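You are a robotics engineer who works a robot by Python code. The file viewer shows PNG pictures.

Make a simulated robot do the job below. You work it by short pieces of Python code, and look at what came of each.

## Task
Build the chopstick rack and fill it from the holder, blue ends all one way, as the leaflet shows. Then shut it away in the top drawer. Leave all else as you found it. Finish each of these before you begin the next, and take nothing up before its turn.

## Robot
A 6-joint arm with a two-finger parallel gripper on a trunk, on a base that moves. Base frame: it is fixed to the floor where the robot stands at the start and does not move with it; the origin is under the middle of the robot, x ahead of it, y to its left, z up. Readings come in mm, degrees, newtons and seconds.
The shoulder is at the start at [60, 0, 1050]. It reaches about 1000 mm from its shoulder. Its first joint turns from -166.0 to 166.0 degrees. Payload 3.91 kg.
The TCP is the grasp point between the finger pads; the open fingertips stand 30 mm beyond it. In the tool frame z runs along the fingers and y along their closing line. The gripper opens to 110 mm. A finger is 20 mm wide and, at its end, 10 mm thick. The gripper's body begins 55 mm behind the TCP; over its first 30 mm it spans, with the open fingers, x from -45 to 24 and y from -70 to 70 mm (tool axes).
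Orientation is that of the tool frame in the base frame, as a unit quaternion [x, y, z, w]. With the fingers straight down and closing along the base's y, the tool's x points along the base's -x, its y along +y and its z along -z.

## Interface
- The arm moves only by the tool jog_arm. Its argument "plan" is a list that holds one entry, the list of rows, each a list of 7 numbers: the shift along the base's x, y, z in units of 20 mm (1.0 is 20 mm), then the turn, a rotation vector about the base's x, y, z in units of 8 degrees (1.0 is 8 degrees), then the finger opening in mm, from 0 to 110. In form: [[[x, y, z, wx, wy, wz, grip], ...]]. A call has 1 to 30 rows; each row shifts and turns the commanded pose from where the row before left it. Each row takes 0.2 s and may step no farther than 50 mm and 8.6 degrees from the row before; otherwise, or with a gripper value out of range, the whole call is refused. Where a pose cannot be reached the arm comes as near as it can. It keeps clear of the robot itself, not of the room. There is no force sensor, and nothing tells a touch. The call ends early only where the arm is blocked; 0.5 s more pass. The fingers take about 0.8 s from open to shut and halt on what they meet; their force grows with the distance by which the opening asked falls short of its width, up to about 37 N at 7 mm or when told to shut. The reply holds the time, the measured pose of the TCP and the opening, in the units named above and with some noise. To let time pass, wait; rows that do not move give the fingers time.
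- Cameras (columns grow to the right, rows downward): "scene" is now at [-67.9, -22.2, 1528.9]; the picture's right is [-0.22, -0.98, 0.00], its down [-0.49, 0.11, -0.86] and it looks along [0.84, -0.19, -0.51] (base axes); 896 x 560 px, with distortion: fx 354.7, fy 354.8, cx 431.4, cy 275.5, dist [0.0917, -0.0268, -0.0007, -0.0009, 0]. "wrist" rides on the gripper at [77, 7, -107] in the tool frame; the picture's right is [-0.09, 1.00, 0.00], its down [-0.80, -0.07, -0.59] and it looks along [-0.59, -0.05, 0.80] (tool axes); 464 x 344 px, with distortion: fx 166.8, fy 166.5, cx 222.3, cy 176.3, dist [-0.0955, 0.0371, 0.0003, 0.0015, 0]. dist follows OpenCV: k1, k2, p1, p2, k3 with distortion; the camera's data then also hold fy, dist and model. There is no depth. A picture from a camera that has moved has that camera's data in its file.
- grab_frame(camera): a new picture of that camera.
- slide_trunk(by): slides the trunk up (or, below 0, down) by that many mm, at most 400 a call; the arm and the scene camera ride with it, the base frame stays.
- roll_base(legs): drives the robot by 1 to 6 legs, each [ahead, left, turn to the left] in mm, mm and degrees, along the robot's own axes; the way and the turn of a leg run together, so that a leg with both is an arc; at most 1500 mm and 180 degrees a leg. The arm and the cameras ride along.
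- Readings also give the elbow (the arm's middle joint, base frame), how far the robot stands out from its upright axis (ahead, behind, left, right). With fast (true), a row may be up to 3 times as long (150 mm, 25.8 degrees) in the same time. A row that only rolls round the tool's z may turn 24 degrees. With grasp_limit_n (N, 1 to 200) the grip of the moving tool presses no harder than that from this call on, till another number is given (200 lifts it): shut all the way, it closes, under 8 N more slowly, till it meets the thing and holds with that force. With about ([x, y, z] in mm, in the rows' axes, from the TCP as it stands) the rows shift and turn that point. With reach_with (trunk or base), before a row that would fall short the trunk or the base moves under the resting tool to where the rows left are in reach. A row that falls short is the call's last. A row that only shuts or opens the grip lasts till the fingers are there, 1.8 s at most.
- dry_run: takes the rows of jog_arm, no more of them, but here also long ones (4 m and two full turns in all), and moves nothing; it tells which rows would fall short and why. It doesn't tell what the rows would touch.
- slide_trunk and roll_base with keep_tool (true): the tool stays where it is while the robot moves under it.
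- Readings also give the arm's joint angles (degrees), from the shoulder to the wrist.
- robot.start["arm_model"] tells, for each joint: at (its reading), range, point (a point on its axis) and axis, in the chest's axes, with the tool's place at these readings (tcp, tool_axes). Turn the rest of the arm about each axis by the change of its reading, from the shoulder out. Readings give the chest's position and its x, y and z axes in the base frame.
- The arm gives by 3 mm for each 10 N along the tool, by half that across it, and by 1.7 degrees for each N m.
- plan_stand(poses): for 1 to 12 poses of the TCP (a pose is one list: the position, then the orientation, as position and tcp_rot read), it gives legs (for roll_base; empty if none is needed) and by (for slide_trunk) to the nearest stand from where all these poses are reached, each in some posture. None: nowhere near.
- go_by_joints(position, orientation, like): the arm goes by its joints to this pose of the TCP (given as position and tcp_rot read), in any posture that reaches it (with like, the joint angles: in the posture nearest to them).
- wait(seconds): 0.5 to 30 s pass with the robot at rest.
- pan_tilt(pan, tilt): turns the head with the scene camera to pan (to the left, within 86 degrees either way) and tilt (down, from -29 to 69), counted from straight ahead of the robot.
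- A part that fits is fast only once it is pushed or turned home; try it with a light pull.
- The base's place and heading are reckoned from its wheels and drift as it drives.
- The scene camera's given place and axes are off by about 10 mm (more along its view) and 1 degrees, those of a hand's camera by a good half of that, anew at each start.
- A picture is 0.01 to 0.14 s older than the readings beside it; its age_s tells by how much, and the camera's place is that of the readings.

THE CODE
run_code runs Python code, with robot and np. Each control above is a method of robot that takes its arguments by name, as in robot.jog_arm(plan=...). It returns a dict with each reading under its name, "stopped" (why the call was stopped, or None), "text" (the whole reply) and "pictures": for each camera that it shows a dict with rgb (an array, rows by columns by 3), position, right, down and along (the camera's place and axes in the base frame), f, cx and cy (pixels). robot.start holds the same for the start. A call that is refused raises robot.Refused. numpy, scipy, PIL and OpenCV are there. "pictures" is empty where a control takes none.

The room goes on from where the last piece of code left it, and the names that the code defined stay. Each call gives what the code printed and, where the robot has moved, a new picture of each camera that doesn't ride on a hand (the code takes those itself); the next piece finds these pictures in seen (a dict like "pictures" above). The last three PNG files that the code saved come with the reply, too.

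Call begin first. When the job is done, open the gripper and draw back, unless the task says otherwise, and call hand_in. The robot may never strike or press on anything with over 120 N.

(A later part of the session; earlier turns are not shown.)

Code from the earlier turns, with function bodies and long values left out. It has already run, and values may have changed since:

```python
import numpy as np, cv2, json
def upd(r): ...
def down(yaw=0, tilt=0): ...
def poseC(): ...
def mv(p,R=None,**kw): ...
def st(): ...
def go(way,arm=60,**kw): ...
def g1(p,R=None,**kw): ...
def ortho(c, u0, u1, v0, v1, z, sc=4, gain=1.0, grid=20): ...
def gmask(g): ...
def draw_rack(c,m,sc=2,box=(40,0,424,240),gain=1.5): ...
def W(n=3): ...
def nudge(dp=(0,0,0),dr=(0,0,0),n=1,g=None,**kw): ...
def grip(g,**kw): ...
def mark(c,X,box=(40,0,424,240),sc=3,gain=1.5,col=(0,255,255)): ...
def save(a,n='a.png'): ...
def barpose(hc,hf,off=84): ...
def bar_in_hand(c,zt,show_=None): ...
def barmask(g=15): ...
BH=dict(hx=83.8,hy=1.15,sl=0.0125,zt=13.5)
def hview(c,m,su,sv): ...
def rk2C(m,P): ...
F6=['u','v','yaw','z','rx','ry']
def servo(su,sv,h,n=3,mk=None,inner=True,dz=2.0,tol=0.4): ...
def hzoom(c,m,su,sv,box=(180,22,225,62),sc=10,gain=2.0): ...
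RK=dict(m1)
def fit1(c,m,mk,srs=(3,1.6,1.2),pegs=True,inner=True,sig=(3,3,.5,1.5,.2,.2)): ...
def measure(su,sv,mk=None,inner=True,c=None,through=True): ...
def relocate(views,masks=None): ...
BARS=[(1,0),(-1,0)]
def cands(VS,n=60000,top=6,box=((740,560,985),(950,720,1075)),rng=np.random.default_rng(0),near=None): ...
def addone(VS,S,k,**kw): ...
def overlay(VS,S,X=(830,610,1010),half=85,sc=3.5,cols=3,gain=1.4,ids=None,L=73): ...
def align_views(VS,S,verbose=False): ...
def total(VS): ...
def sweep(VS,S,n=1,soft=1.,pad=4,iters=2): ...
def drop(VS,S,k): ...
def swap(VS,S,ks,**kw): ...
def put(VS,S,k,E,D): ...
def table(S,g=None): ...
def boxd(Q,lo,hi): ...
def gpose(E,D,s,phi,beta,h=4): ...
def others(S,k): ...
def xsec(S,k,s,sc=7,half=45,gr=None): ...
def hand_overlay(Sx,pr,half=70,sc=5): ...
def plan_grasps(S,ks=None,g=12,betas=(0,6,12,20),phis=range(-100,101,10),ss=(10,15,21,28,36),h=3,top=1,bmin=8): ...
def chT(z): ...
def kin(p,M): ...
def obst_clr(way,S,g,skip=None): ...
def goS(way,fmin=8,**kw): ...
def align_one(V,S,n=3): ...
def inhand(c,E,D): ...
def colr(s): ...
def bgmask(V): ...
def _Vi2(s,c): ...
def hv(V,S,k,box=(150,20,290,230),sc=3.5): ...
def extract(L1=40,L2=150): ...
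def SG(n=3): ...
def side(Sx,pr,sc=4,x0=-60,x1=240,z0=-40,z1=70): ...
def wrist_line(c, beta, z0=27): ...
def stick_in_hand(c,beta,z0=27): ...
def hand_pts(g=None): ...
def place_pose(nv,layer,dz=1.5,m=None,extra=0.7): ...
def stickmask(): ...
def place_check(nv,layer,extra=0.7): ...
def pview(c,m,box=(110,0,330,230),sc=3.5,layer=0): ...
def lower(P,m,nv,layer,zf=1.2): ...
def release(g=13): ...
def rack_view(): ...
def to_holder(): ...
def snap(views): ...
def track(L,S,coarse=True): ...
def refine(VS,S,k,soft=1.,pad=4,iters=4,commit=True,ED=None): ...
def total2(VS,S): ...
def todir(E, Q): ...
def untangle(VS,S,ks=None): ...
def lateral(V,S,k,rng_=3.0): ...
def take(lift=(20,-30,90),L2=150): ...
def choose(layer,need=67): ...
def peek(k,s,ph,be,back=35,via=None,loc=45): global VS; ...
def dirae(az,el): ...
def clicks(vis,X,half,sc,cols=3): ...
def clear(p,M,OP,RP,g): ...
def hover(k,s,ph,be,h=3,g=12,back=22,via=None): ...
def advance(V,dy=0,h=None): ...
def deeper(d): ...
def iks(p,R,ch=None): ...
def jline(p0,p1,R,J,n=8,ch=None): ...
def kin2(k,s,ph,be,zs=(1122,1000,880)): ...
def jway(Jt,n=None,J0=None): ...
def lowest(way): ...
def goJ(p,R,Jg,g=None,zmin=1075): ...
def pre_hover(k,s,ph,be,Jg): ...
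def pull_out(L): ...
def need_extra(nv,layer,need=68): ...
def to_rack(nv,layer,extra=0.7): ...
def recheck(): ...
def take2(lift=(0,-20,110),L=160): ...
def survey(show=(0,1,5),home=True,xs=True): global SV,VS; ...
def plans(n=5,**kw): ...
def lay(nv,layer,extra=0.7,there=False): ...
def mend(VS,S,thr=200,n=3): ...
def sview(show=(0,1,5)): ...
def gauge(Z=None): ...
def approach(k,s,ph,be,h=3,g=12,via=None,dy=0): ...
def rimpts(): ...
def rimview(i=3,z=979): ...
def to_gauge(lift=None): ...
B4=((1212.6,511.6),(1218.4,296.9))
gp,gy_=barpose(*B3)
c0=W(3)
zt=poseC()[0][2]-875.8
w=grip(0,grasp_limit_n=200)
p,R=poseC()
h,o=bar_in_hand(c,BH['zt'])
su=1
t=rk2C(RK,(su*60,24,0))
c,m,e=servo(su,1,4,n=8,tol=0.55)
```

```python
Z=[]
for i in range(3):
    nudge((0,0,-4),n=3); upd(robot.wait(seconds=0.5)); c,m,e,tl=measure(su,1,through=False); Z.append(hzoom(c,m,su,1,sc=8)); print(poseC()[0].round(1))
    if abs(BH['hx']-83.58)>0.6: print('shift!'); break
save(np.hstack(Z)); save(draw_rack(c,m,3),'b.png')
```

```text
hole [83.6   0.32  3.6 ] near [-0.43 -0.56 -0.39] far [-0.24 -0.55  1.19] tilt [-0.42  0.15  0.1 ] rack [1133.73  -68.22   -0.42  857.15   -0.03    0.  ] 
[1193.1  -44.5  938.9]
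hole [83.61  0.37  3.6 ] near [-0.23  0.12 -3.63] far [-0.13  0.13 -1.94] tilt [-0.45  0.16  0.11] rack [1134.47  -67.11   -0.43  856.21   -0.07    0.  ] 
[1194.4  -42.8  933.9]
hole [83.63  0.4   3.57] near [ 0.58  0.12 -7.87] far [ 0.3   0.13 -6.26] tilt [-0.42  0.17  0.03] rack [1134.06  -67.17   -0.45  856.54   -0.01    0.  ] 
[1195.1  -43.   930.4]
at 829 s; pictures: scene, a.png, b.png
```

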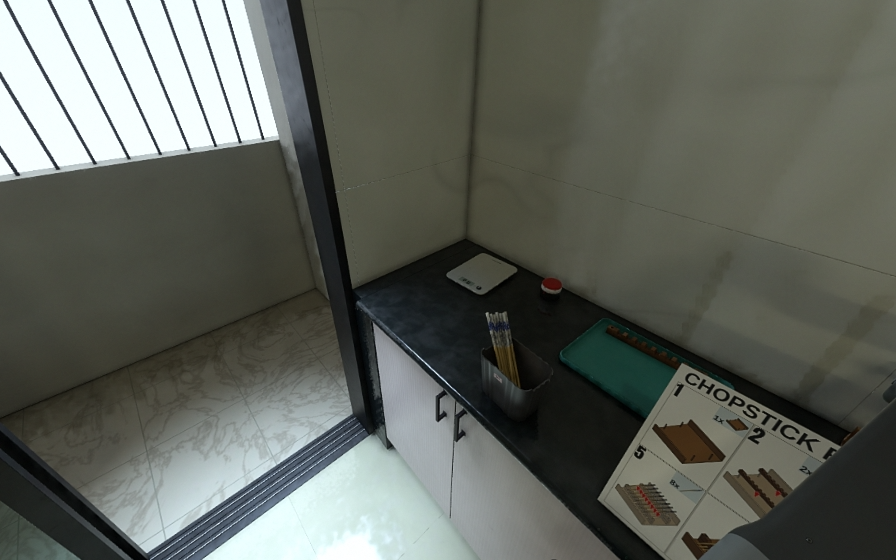

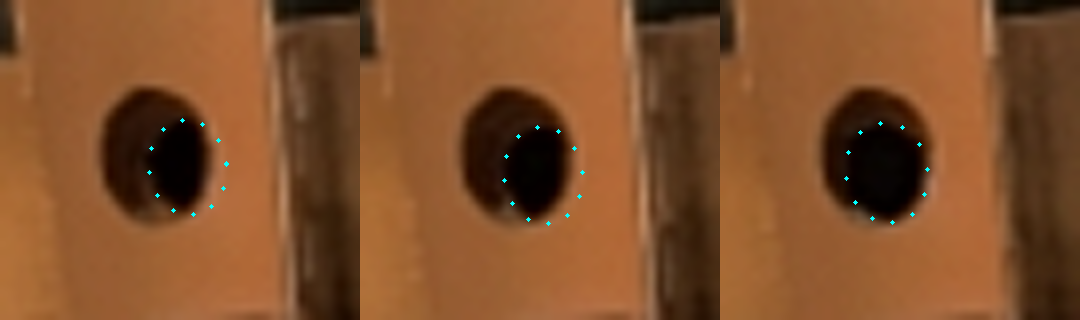

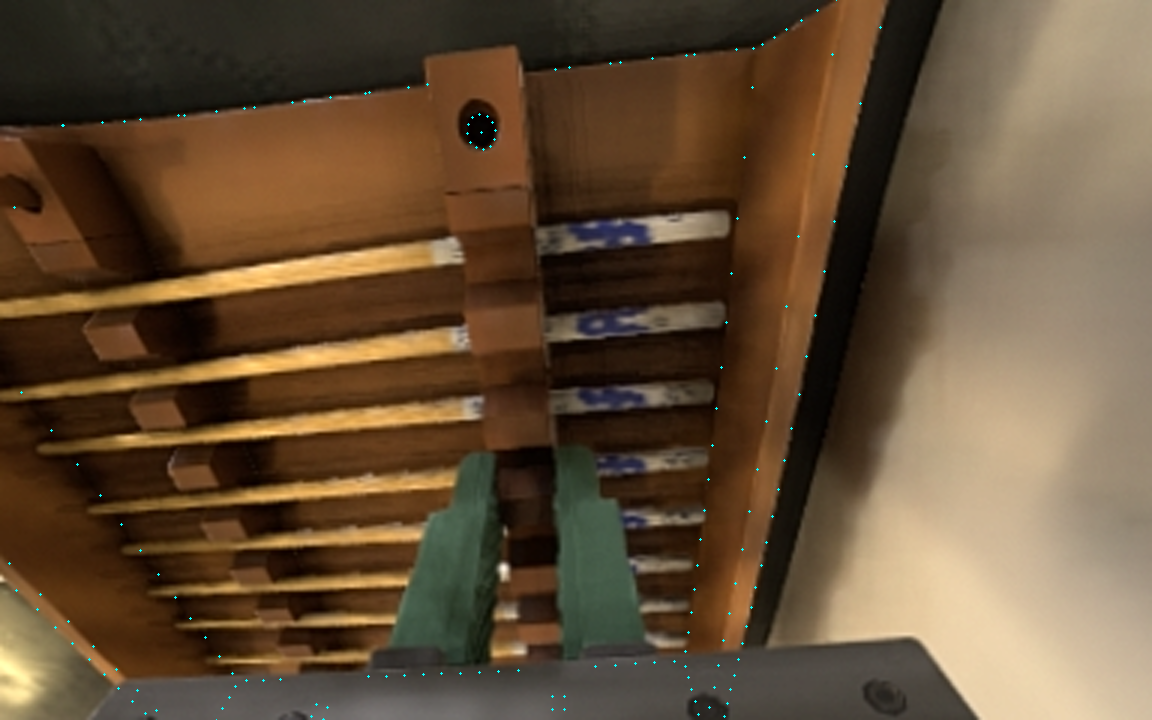

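```python
nudge((-0.3,0,-9),n=4); upd(robot.wait(seconds=0.5)); c,m,e,tl=measure(su,1,through=False); print(poseC()[0].round(1))
assert abs(BH['hx']-83.58)<1.0
nudge((0,0,-8),n=4); upd(robot.wait(seconds=0.5)); c1=W(3); print(poseC()[0].round(1))
grip(32); c2=W(3); nudge((0,0,50),n=6); BARS.append((1,1))
c=rack_view()
save(np.hstack([mark(c1,[],sc=2),mark(c2,[],sc=2)])); save(draw_rack(c,RK,3),'b.png')
```

```text
hole [83.54  0.41  3.67] near [ -0.23  -0.22 -16.55] far [ -0.16  -0.22 -14.92] tilt [-0.43  0.2   0.13] rack [1133.91  -66.9    -0.51  856.4    -0.05    0.01] 
[1194.6  -42.7  921.7]
[1193.4  -44.1  915. ]
at 838 s; pictures: scene, a.png, b.png
```

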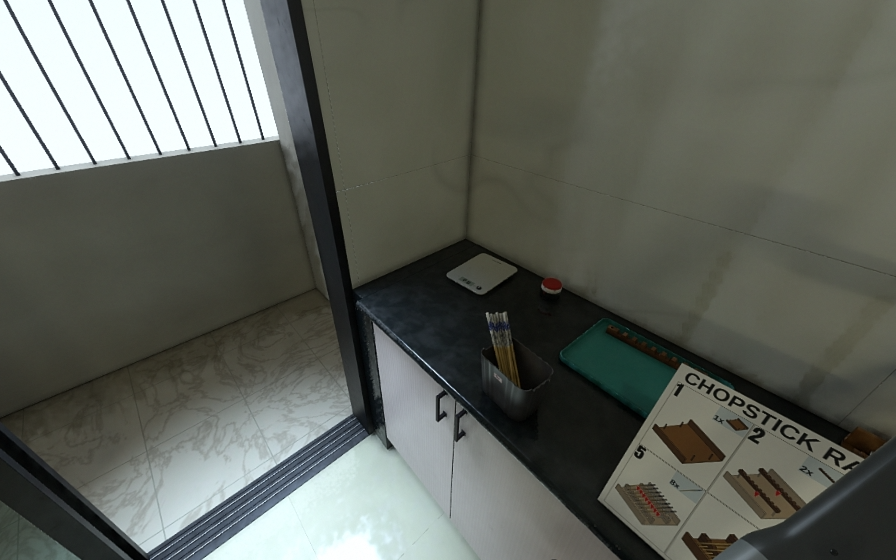

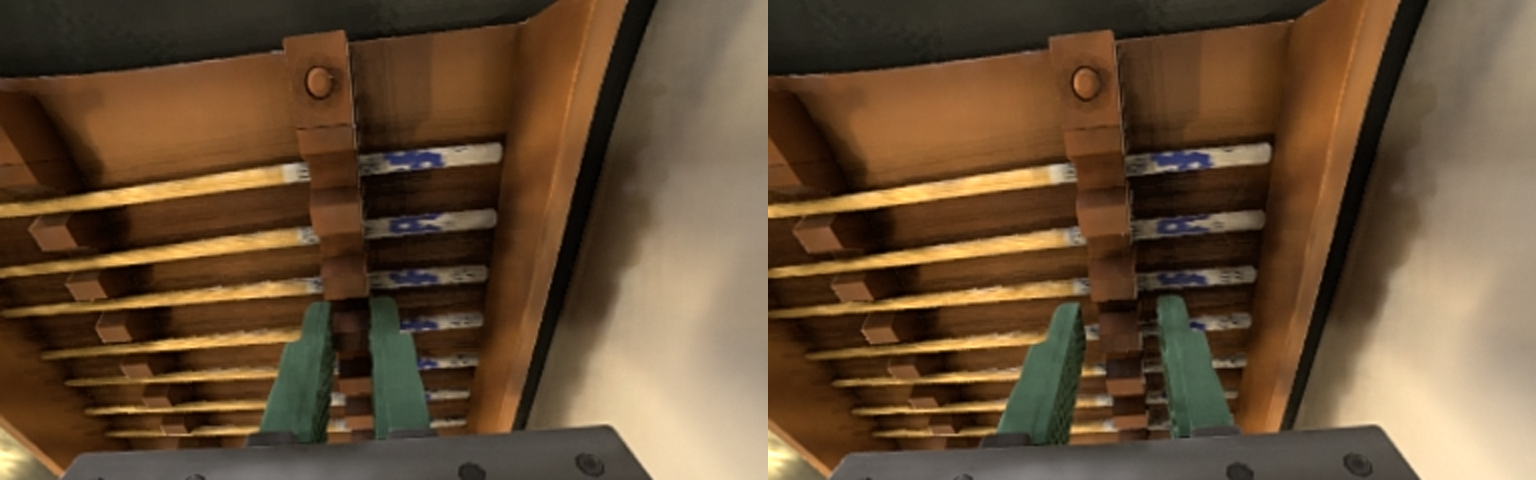

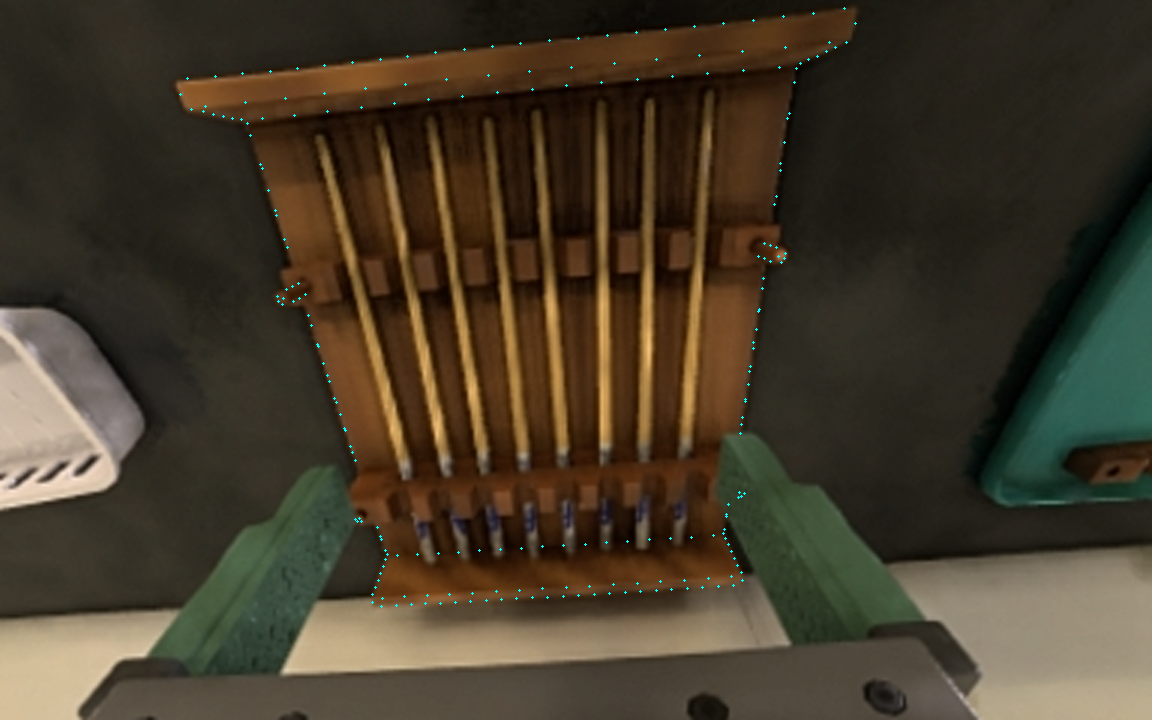

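```python
g1((1200,-66,1010),down(0,10),g=110); upd(robot.wait(seconds=0.5)); c3=W(4); m=fit1(c3,RK,gmask(110),sig=(3,3,.5,1.5,.1,.1)); print(np.round([m[k] for k in F6],2))
X=[rk2C(m,(60+du,v_,42.5)) for du in(-8,8) for v_ in(-118,118)]+[rk2C(m,(52,v_,z_)) for v_ in(-118,-96,-72,-48,-24,0,24,48,72,96,118) for z_ in(42.5,21.5,0.6)]
save(mark(c3,X,box=(60,40,404,200),sc=4,gain=2.0))
X=[rk2C(m,(60+du,v_,42.5)) for du in(-8,8) for v_ in(118,101,91,77,67,53,43,29,19)]
m2=fit1(c2,RK,barmask(32),sig=(3,3,.5,1.5,.1,.1)); print(np.round([m2[k] for k in F6],2),c2['tcp'][0],c1['tcp'][0])
X=[rk2C(m2,(60+du,v_,42.5)) for du in(-8,8) for v_ in(118,101,91,77,67,53,43,29,19)]
save(np.hstack([mark(c1,X,box=(160,0,280,200),sc=5,gain=2),mark(c2,X,box=(160,0,280,200),sc=5,gain=2)]),'b.png')
```

```text
[1133.99  -67.79   -0.41  855.53   -0.03   -0.02]
[1134.28  -67.15   -0.42  856.36   -0.06    0.  ] [1193.69147426  -42.65788463  913.86787502] [1193.24606381  -43.37377873  915.26278655]
at 840 s; pictures: scene, a.png, b.png
```

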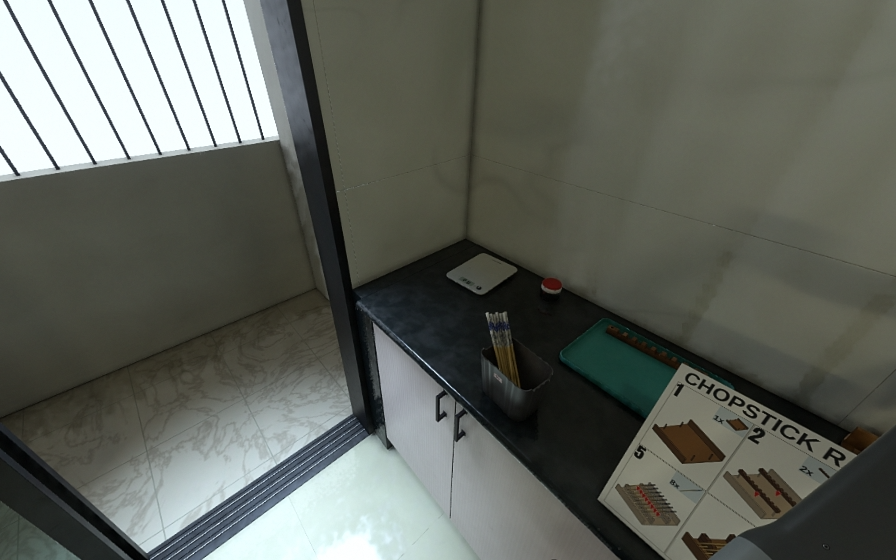

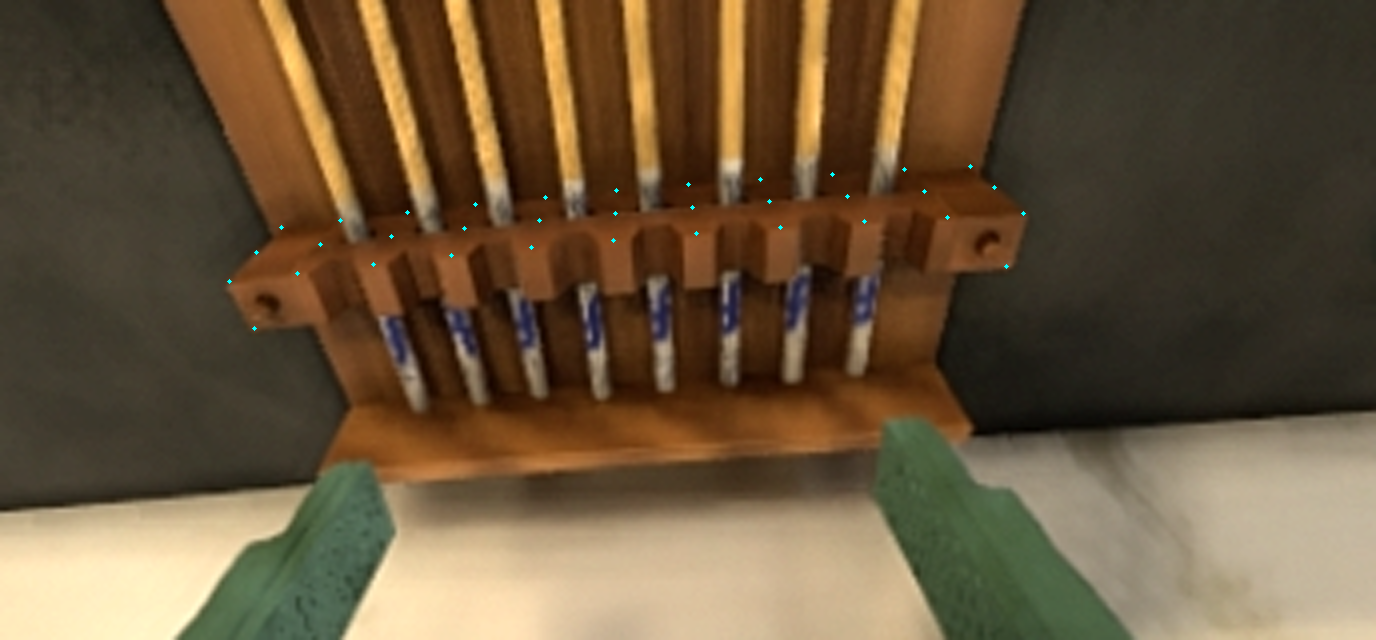

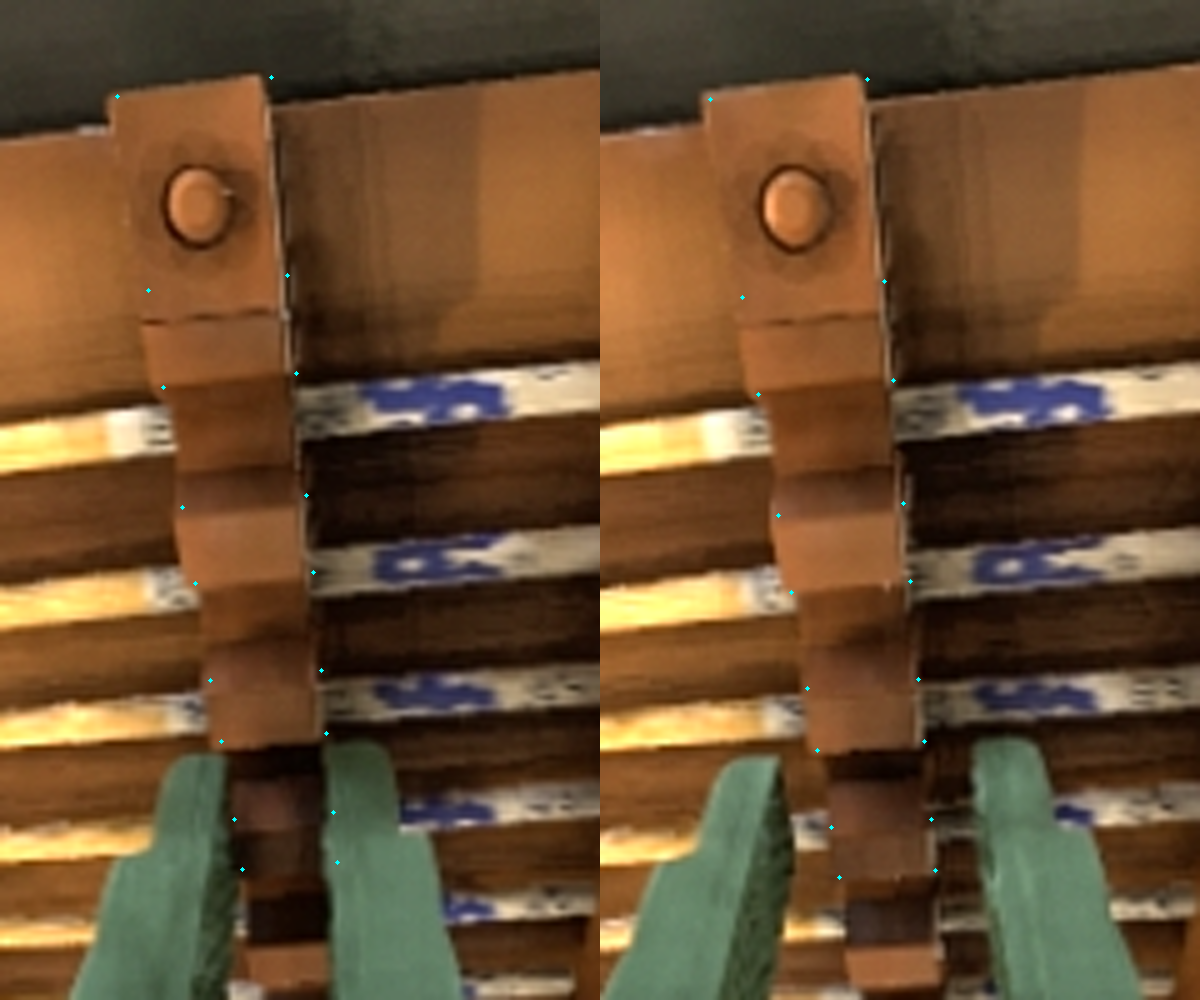

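```python
gp,gy_=barpose(*B4); print(gp,gy_)
go([((1170,-66,1040),down(0)),((1170,200,1040),down(-45)),((1200,410,1000),down(gy_)),((*gp,960),down(gy_))],g=30); g1((*gp,925),down(gy_)); upd(robot.wait(seconds=0.5)); st()
c=W(4); p,R=c['tcp']
X=[(*B4[0],875.8),(*B4[1],875.8)]+[R.apply((x,y,0))*[1,1,0]+[p[0],p[1],875.8] for x in(-10,10) for y in(-25,-15,15,25)]
save(mark(c,X)); save(ortho(c,1170,1270,380,540,875.8,6,2.0),'b.png')
```

```text
[1214.85188992  428.24124743] -88.45256302984836
t 845.5 C [1212.9  427.8  923.4] z [ 0.003 -0.002 -1.   ] y [1.    0.026 0.003] grip 29.8 J [-24.2, 78.8, 0.0, 23.1, -0.2, 77.8, 112.0] elb [ 872.  354. 1252.]
at 846 s; pictures: scene, a.png, b.png
```

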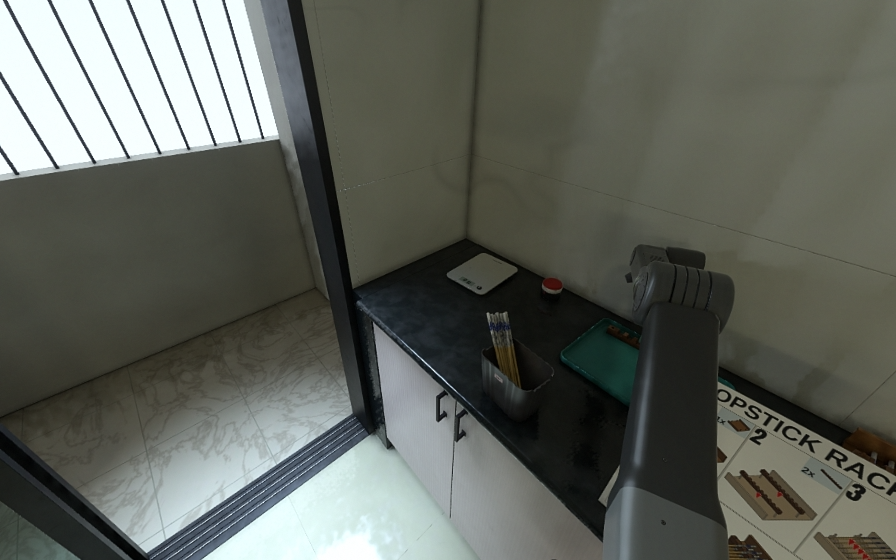

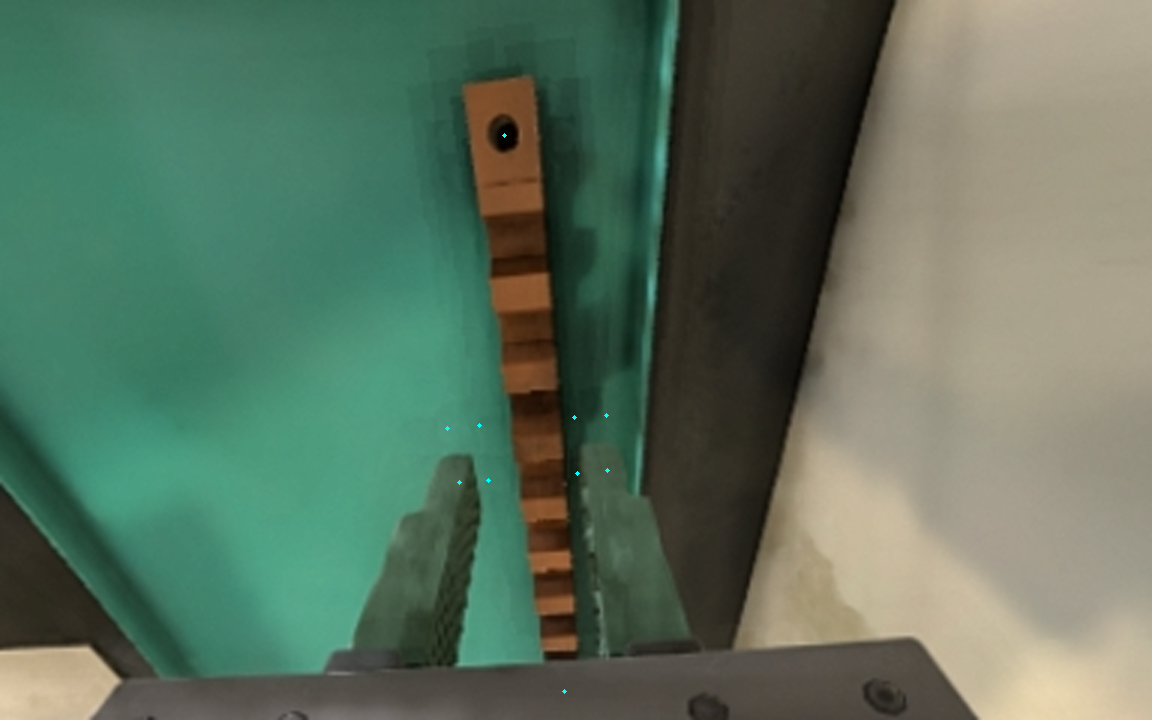

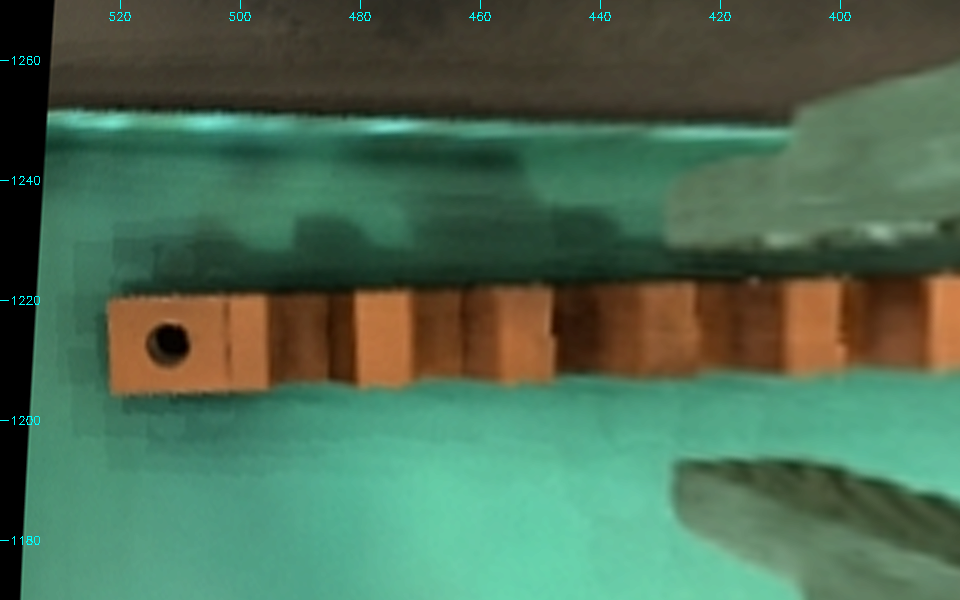

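```python
grip(26)
nudge((1.3,0.3,-33),n=5); upd(robot.wait(seconds=0.5)); st()
c0=W(3); zt=poseC()[0][2]-875.8; print(zt,bar_in_hand(c0,zt)[0])
w=grip(0,grasp_limit_n=200); print('width',w); BH['zt']=np.mean([poseC()[0][2],c0['tcp'][0][2]])-875.8
p,R=poseC(); mv((p[0]-2,p[1],960),step=12); upd(robot.wait(seconds=0.5)); st()
c=W(4); h,o=bar_in_hand(c,BH['zt']); print(BH['zt'],h,o.round(2))
save(np.hstack([mark(c0,[],sc=2),mark(c,[],sc=2)]),'b.png')
assert 14<w<16.5
su=-1
t=rk2C(RK,(su*60,24,0))
go([((1200,430,1010),down(-90)),((1130,150,1010),down(-90)),((t[0],t[1],1005),down(-90.5)),((t[0],t[1],972),down(-90.5))]); upd(robot.wait(seconds=0.5)); st()
c,m,e,tl=measure(su,1); save(hview(c,m,su,1))
```

```text
t 848.9 C [1216.7  428.   889.7] z [ 0.    -0.003 -1.   ] y [1.    0.026 0.   ] grip 25.6 J [-24.2, 82.1, 0.0, 21.4, -0.2, 76.4, 112.0] elb [ 874.  354. 1231.]
13.899999999999977 [83.44226157 -0.31476874  3.65014628]
width 15.1
t 852.6 C [1211.6  430.6  960.2] z [-0.001 -0.007 -1.   ] y [ 1.     0.026 -0.001] grip 15.1 J [-24.4, 76.5, 0.0, 22.2, -0.2, 81.2, 112.1] elb [ 863.  352. 1272.]
13.88948760239009 [83.31771828  0.54674539  3.69794252] [[ 90.32   8.74  -7.23   0.76  15.97]
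 [ 76.32   8.61  -7.3    0.65  15.91]
 [ 69.32   8.59  -7.41   0.59  16.  ]
 [ 47.32   8.54  -7.42   0.56  15.96]
 [ 23.32   8.46  -7.51   0.48  15.97]
 [ -0.68   7.86  -8.29  -0.21  16.15]
 [-24.68   7.37  -7.66  -0.14  15.04]]
ERR [ 3.3 -0.   2.5] 0.6
t 857.6 C [1077.7  -42.3  974.5] z [ 0.003  0.003 -1.   ] y [1.    0.002 0.003] grip 15.1 J [14.8, 56.8, 0.0, 62.3, 0.4, 60.8, 74.2] elb [ 813.   97. 1402.]
hole [83.3   0.55  3.75] near [ 2.36  0.46 34.63] far [ 3.23  0.46 33.59] tilt [ 0.28 -0.19  0.43] rack [1135.14  -67.3    -0.37  856.78   -0.01   -0.  ]
at 858 s; pictures: scene, b.png, a.png
```

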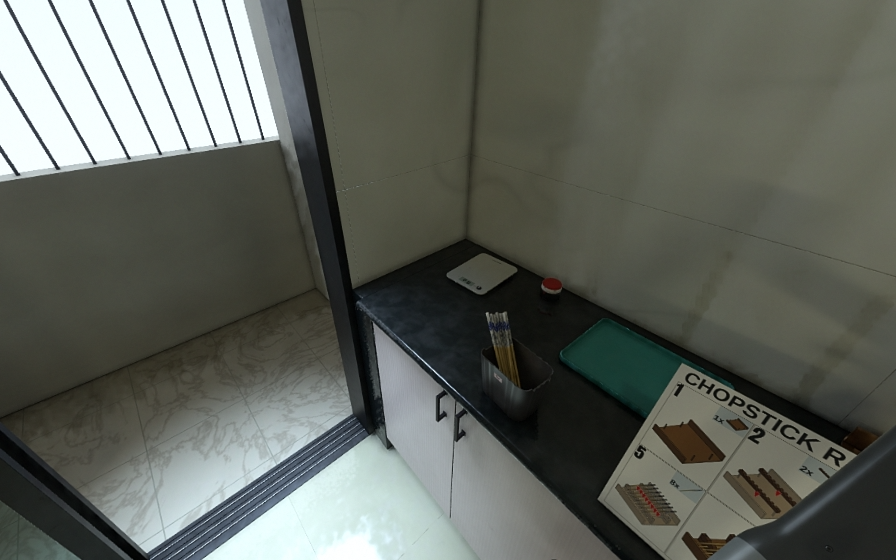

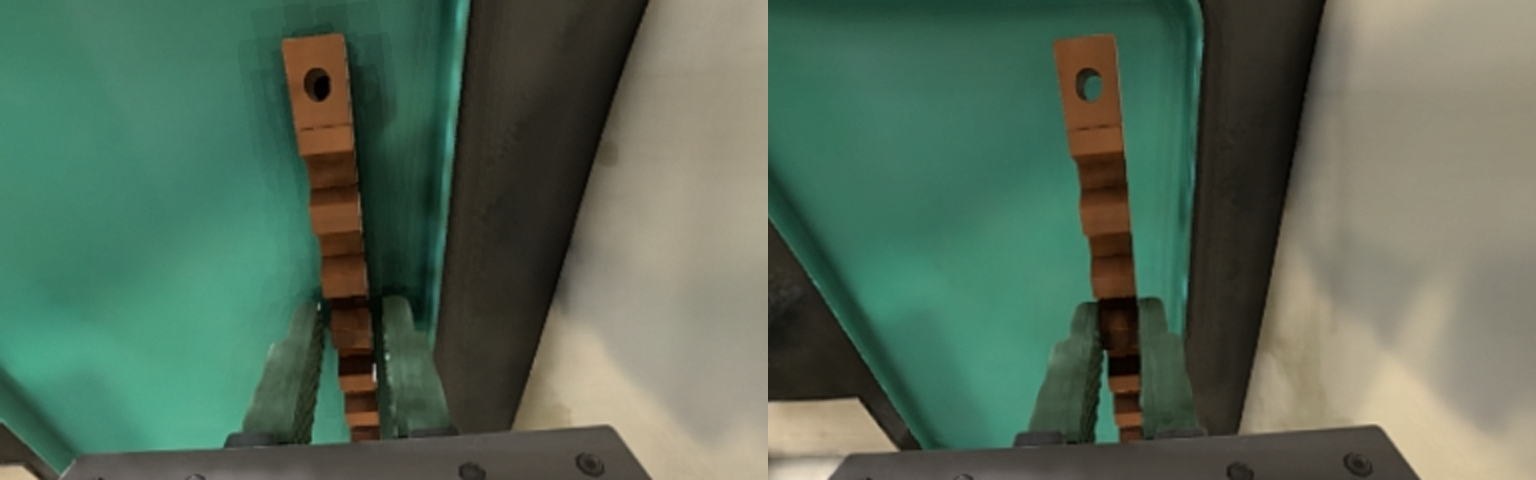

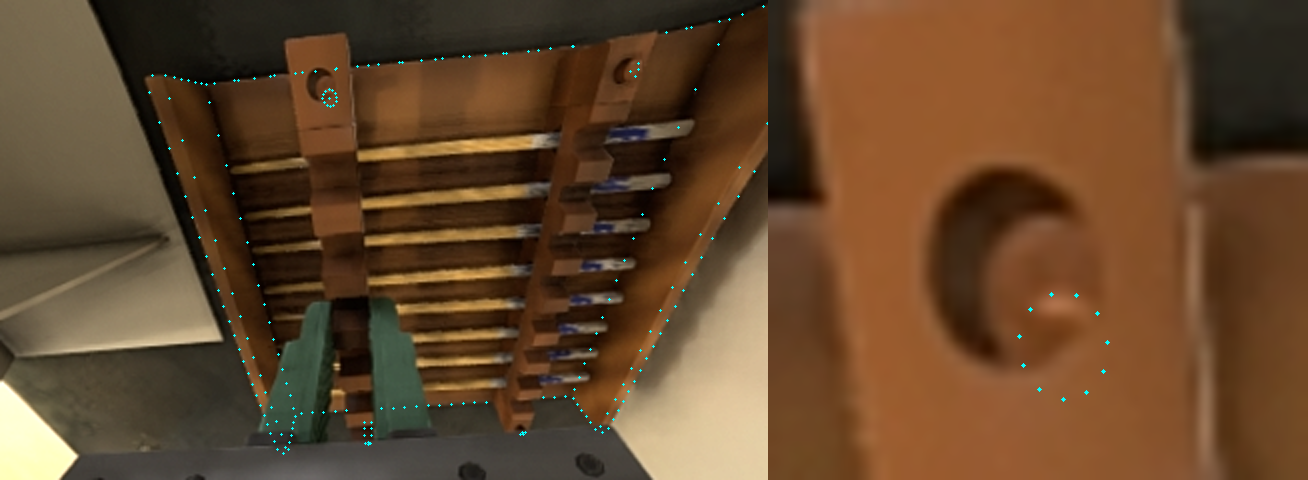

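```python
c,m,e=servo(su,1,14,n=1); c,m,e=servo(su,1,4,n=8,tol=0.55); st(); save(hview(c,m,su,1))
```

```text
hole [83.28  0.53  3.73] near [ 2.35  0.45 34.63] far [ 3.25  0.45 33.59] tilt [ 0.28 -0.19  0.43] rack [1135.14  -67.3    -0.37  856.77   -0.01   -0.  ] 
hole [83.32  0.47  3.7 ] near [-0.89 -0.44 11.55] far [-1.65 -0.44 12.87] tilt [-0.35 -0.13 -0.05] rack [1133.68  -68.02   -0.51  856.58   -0.04   -0.02] 
hole [83.32  0.48  3.7 ] near [-0.89 -0.45 11.54] far [-1.67 -0.44 12.86] tilt [-0.35 -0.14 -0.05] rack [1133.68  -68.02   -0.51  856.59   -0.04   -0.02] 
hole [83.35  0.42  3.64] near [ 1.9  -0.59  4.46] far [ 1.23 -0.59  5.67] tilt [-0.32 -0.1  -0.06] rack [1134.07  -67.83   -0.45  857.27   -0.01   -0.02] direct [ 1.89 -0.72] model [ 1.92 -0.21] sc 152.42
hole [83.34  0.47  3.67] near [-0.12  0.15  4.41] far [1.   0.15 5.18] tilt [-0.2  -0.13  0.45] rack [1133.83  -67.65   -0.39  856.52   -0.     -0.02] direct [-0.1  0.1] model [-0.18  0.29] sc 146.97
hole [83.33  0.47  3.68] near [ 0.16 -0.29  3.49] far [ 1.26 -0.29  4.33] tilt [-0.22 -0.09  0.45] rack [1133.39  -67.15   -0.39  856.26   -0.01   -0.01] direct [ 0.2 -0.3] model [ 0.02 -0.27] sc 123.4
hole [83.35  0.45  3.68] near [ 0.08 -0.06  2.06] far [-0.39 -0.06  2.63] tilt [-0.15 -0.04  0.01] rack [1133.87  -68.14   -0.49  856.48   -0.     -0.01] direct [ 0.1 -0.1] model [0.03 0.08] sc 141.26
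hole [83.34  0.46  3.68] near [-0.33  0.14  3.75] far [-0.91  0.14  4.49] tilt [-0.2  -0.03 -0.01] rack [1133.77  -67.72   -0.46  856.57   -0.02   -0.01] direct [-0.3  0.1] model [-0.41  0.26] sc 139.91
hole [83.32  0.47  3.7 ] near [-1.13  0.26  4.64] far [-1.91  0.26  5.26] tilt [-0.17 -0.06 -0.06] rack [1134.23  -66.9    -0.41  856.12    0.01   -0.01] direct [-1.1   0.21] model [-1.22  0.42] sc 124.52
hole [83.32  0.46  3.67] near [ 1.23 -1.    3.38] far [ 1.87 -1.    4.83] tilt [-0.38  0.16  0.31] rack [1133.85  -67.45   -0.39  856.65    0.     -0.02] direct [ 1.3 -1.1] model [ 1.03 -0.71] sc 130.18
hole [83.33  0.49  3.68] near [-0.8   0.53  4.07] far [0.27 0.53 4.56] tilt [-0.13  0.08  0.45] rack [1133.95  -67.91   -0.44  856.91   -0.02   -0.02] direct [-0.8  0.5] model [-0.8  0.6] sc 140.14
t 877.6 C [1073.3  -41.6  945.2] z [-0.003 -0.003 -1.   ] y [ 1.     0.    -0.003] grip 15.1 J [14.6, 59.0, 0.0, 63.6, -0.2, 57.3, 74.7] elb [ 825.   98. 1382.]
at 878 s; pictures: scene, a.png
```

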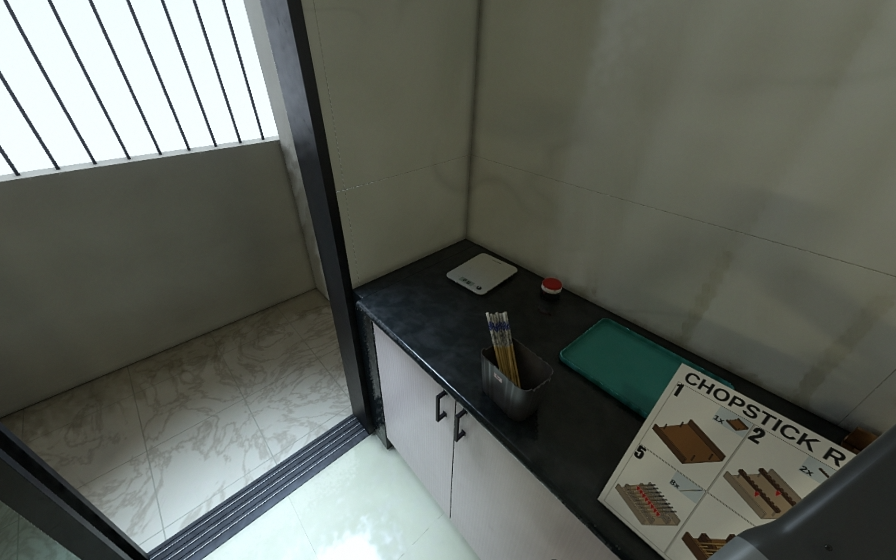

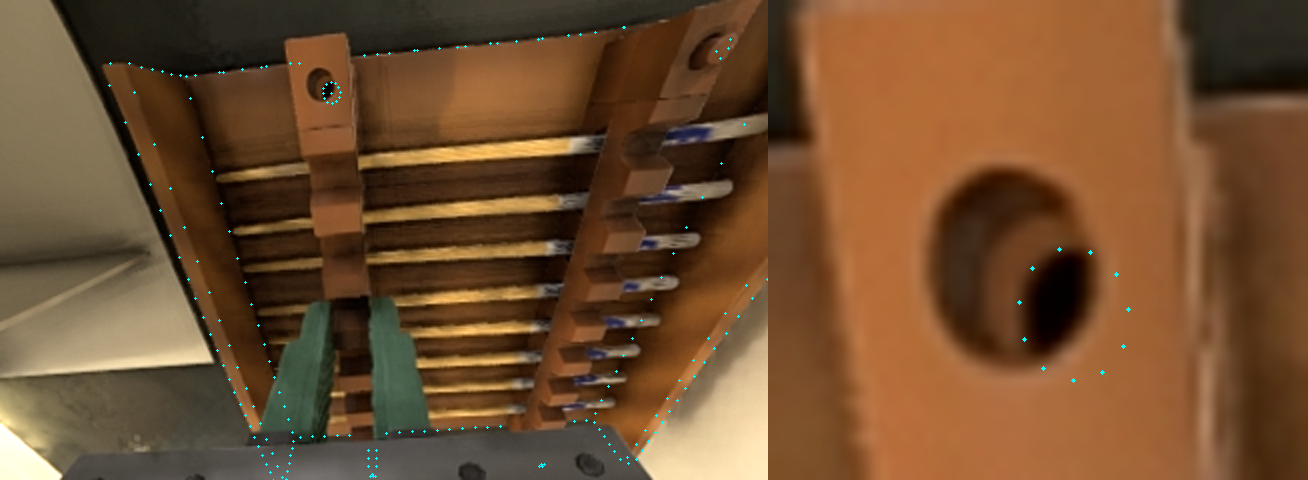

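```python
c,m,e=servo(su,1,3.5,n=12,tol=0.5); st(); save(hview(c,m,su,1))
```

```text
hole [83.33  0.49  3.69] near [-0.8   0.52  4.08] far [0.26 0.53 4.56] tilt [-0.13  0.08  0.45] rack [1133.94  -67.91   -0.44  856.9    -0.02   -0.02] direct [-0.8  0.5] model [-0.79  0.6 ] sc 137.04
hole [83.34  0.49  3.68] near [0.56 0.27 2.21] far [0.07 0.28 3.65] tilt [-0.38 -0.16  0.03] rack [1134.2   -68.15   -0.44  857.04   -0.09   -0.01] direct [0.5 0.2] model [0.76 0.51] sc 139.9
hole [83.35  0.48  3.68] near [0.22 0.66 4.19] far [-0.37  0.66  5.5 ] tilt [-0.35 -0.23  0.01] rack [1134.2   -68.16   -0.51  857.23   -0.09   -0.01] direct [0.21 0.6 ] model [0.26 0.84] sc 138.75
hole [83.35  0.48  3.67] near [0.23 0.31 1.66] far [-0.29  0.31  2.93] tilt [-0.34 -0.18  0.02] rack [1133.76  -68.22   -0.42  856.65   -0.01   -0.02] direct [0.3 0.3] model [0.03 0.34] sc 150.37
t 884.4 C [1073.8  -43.   941.8] z [ 0.002 -0.007 -1.   ] y [ 1.    -0.007  0.002] grip 15.1 J [14.6, 59.1, 0.0, 63.8, -0.4, 56.7, 75.2] elb [ 822.   97. 1384.]
at 884 s; pictures: scene, a.png
```

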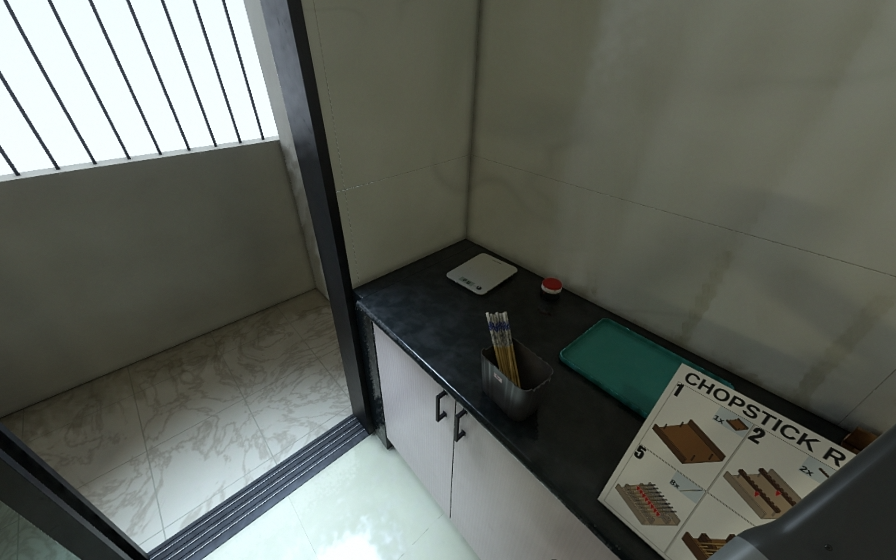

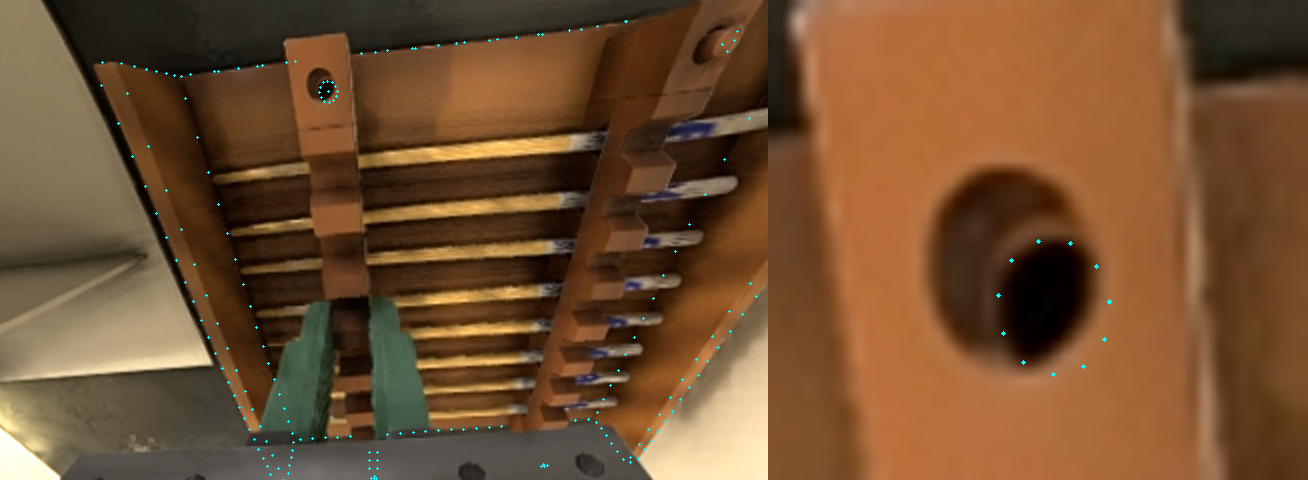

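```python
Z=[]
for i in range(3):
    nudge((0,0,-4),n=3); upd(robot.wait(seconds=0.5)); c,m,e,tl=measure(su,1,through=False); Z.append(hzoom(c,m,su,1,sc=8)); print(poseC()[0].round(1))
    if abs(BH['hx']-83.35)>0.6: print('shift!'); break
save(np.hstack(Z)); save(draw_rack(c,m,3),'b.png')
```

```text
hole [83.34  0.47  3.69] near [ 0.29  0.38 -1.22] far [-0.33  0.38  0.19] tilt [-0.37 -0.19 -0.01] rack [1134.63  -67.29   -0.44  856.98   -0.04   -0.02] 
[1074.7  -41.4  939.7]
hole [83.34  0.47  3.67] near [ 0.02  0.6  -4.95] far [-0.6   0.61 -3.51] tilt [-0.38 -0.2  -0.02] rack [1134.33  -67.85   -0.41  856.59   -0.03   -0.01] 
[1074.9  -42.   935.6]
hole [83.33  0.47  3.67] near [-0.1   0.58 -9.29] far [-0.69  0.58 -7.81] tilt [-0.39 -0.16 -0.  ] rack [1133.33  -67.3    -0.38  857.25   -0.01   -0.02] 
[1072.8  -41.   932.6]
at 889 s; pictures: scene, a.png, b.png
```

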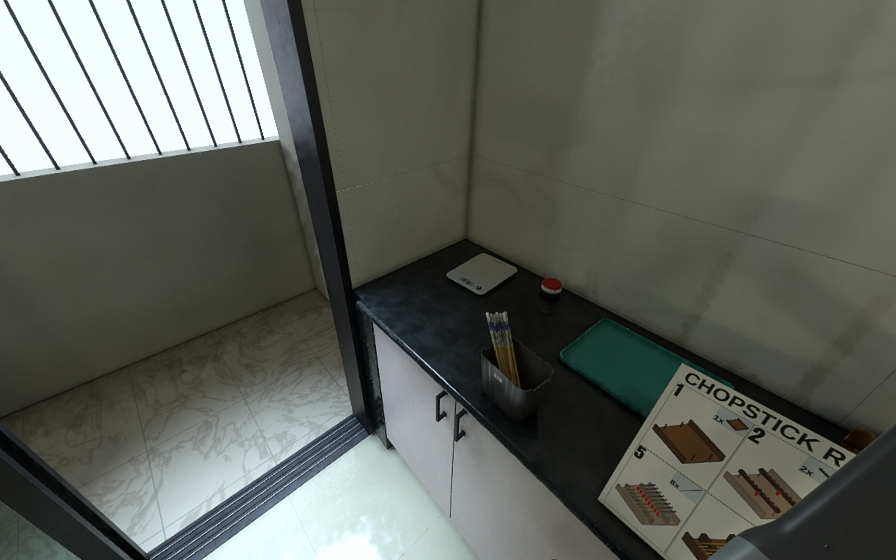

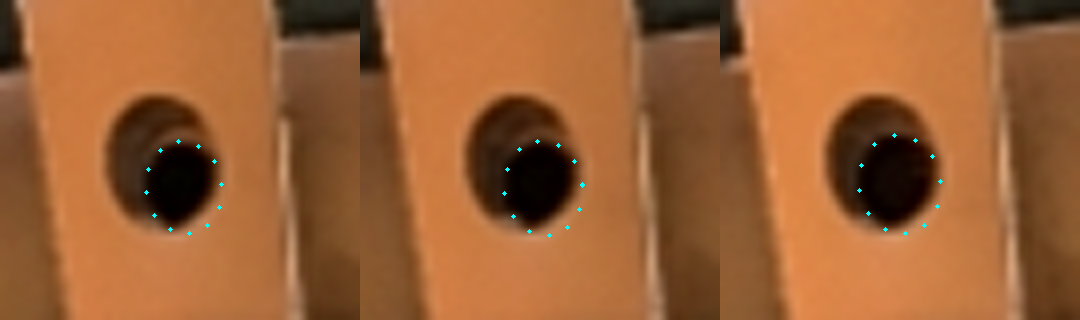

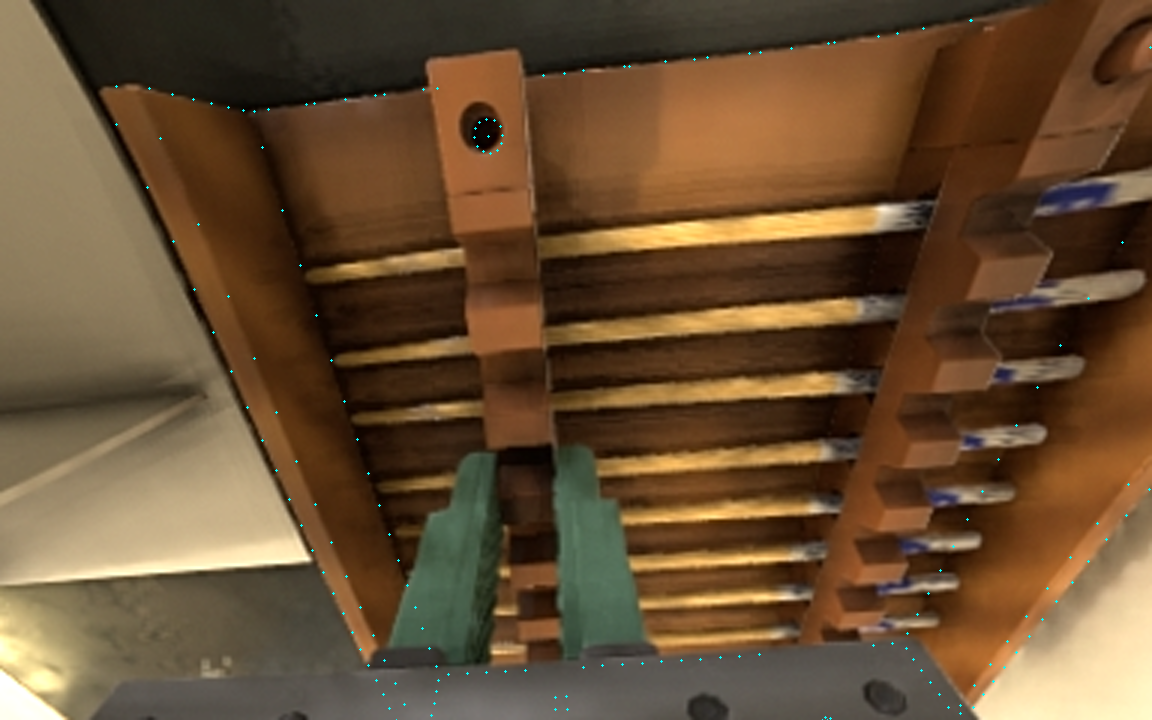

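```python
nudge((0.2,-0.3,-7),n=4); upd(robot.wait(seconds=0.5)); c,m,e,tl=measure(su,1,through=False); print(poseC()[0].round(1))
assert abs(BH['hx']-83.35)<1.0
nudge((0,0,-7),n=4); upd(robot.wait(seconds=0.5)); c1=W(3); print(poseC()[0].round(1))
grip(32); c2=W(3); nudge((0,0,50),n=6); BARS.append((-1,1))
c=rack_view(); g1((1140,-66,1010),down(0)); upd(robot.wait(seconds=0.5)); c3=W(4); old=relocate([c,c3])
save(np.hstack([mark(c1,[],sc=2),mark(c2,[],sc=2)]))
m=fit1(c3,RK,gmask(110),sig=(3,3,.5,1.5,.1,.1))
X=[rk2C(m,(s_*60+du,v_,43.5)) for s_ in(-1,1) for du in(-8,8) for v_ in(-118,118)]
save(mark(c3,X,box=(60,0,404,220),sc=4,gain=1.8),'b.png')
```

```text
hole [83.28  0.46  3.7 ] near [ -0.02  -0.56 -17.72] far [  0.09  -0.55 -15.63] tilt [-0.55 -0.24  0.17] rack [1133.22  -68.17   -0.59  858.1     0.23    0.03] 
[1073.1  -43.3  924.6]
[1072.8  -42.8  915.2]
[1133.22  -67.9    -0.45  855.82    0.06    0.11]
[1133.29  -67.34   -0.62  856.07   -0.04   -0.03]
at 899 s; pictures: scene, a.png, b.png
```

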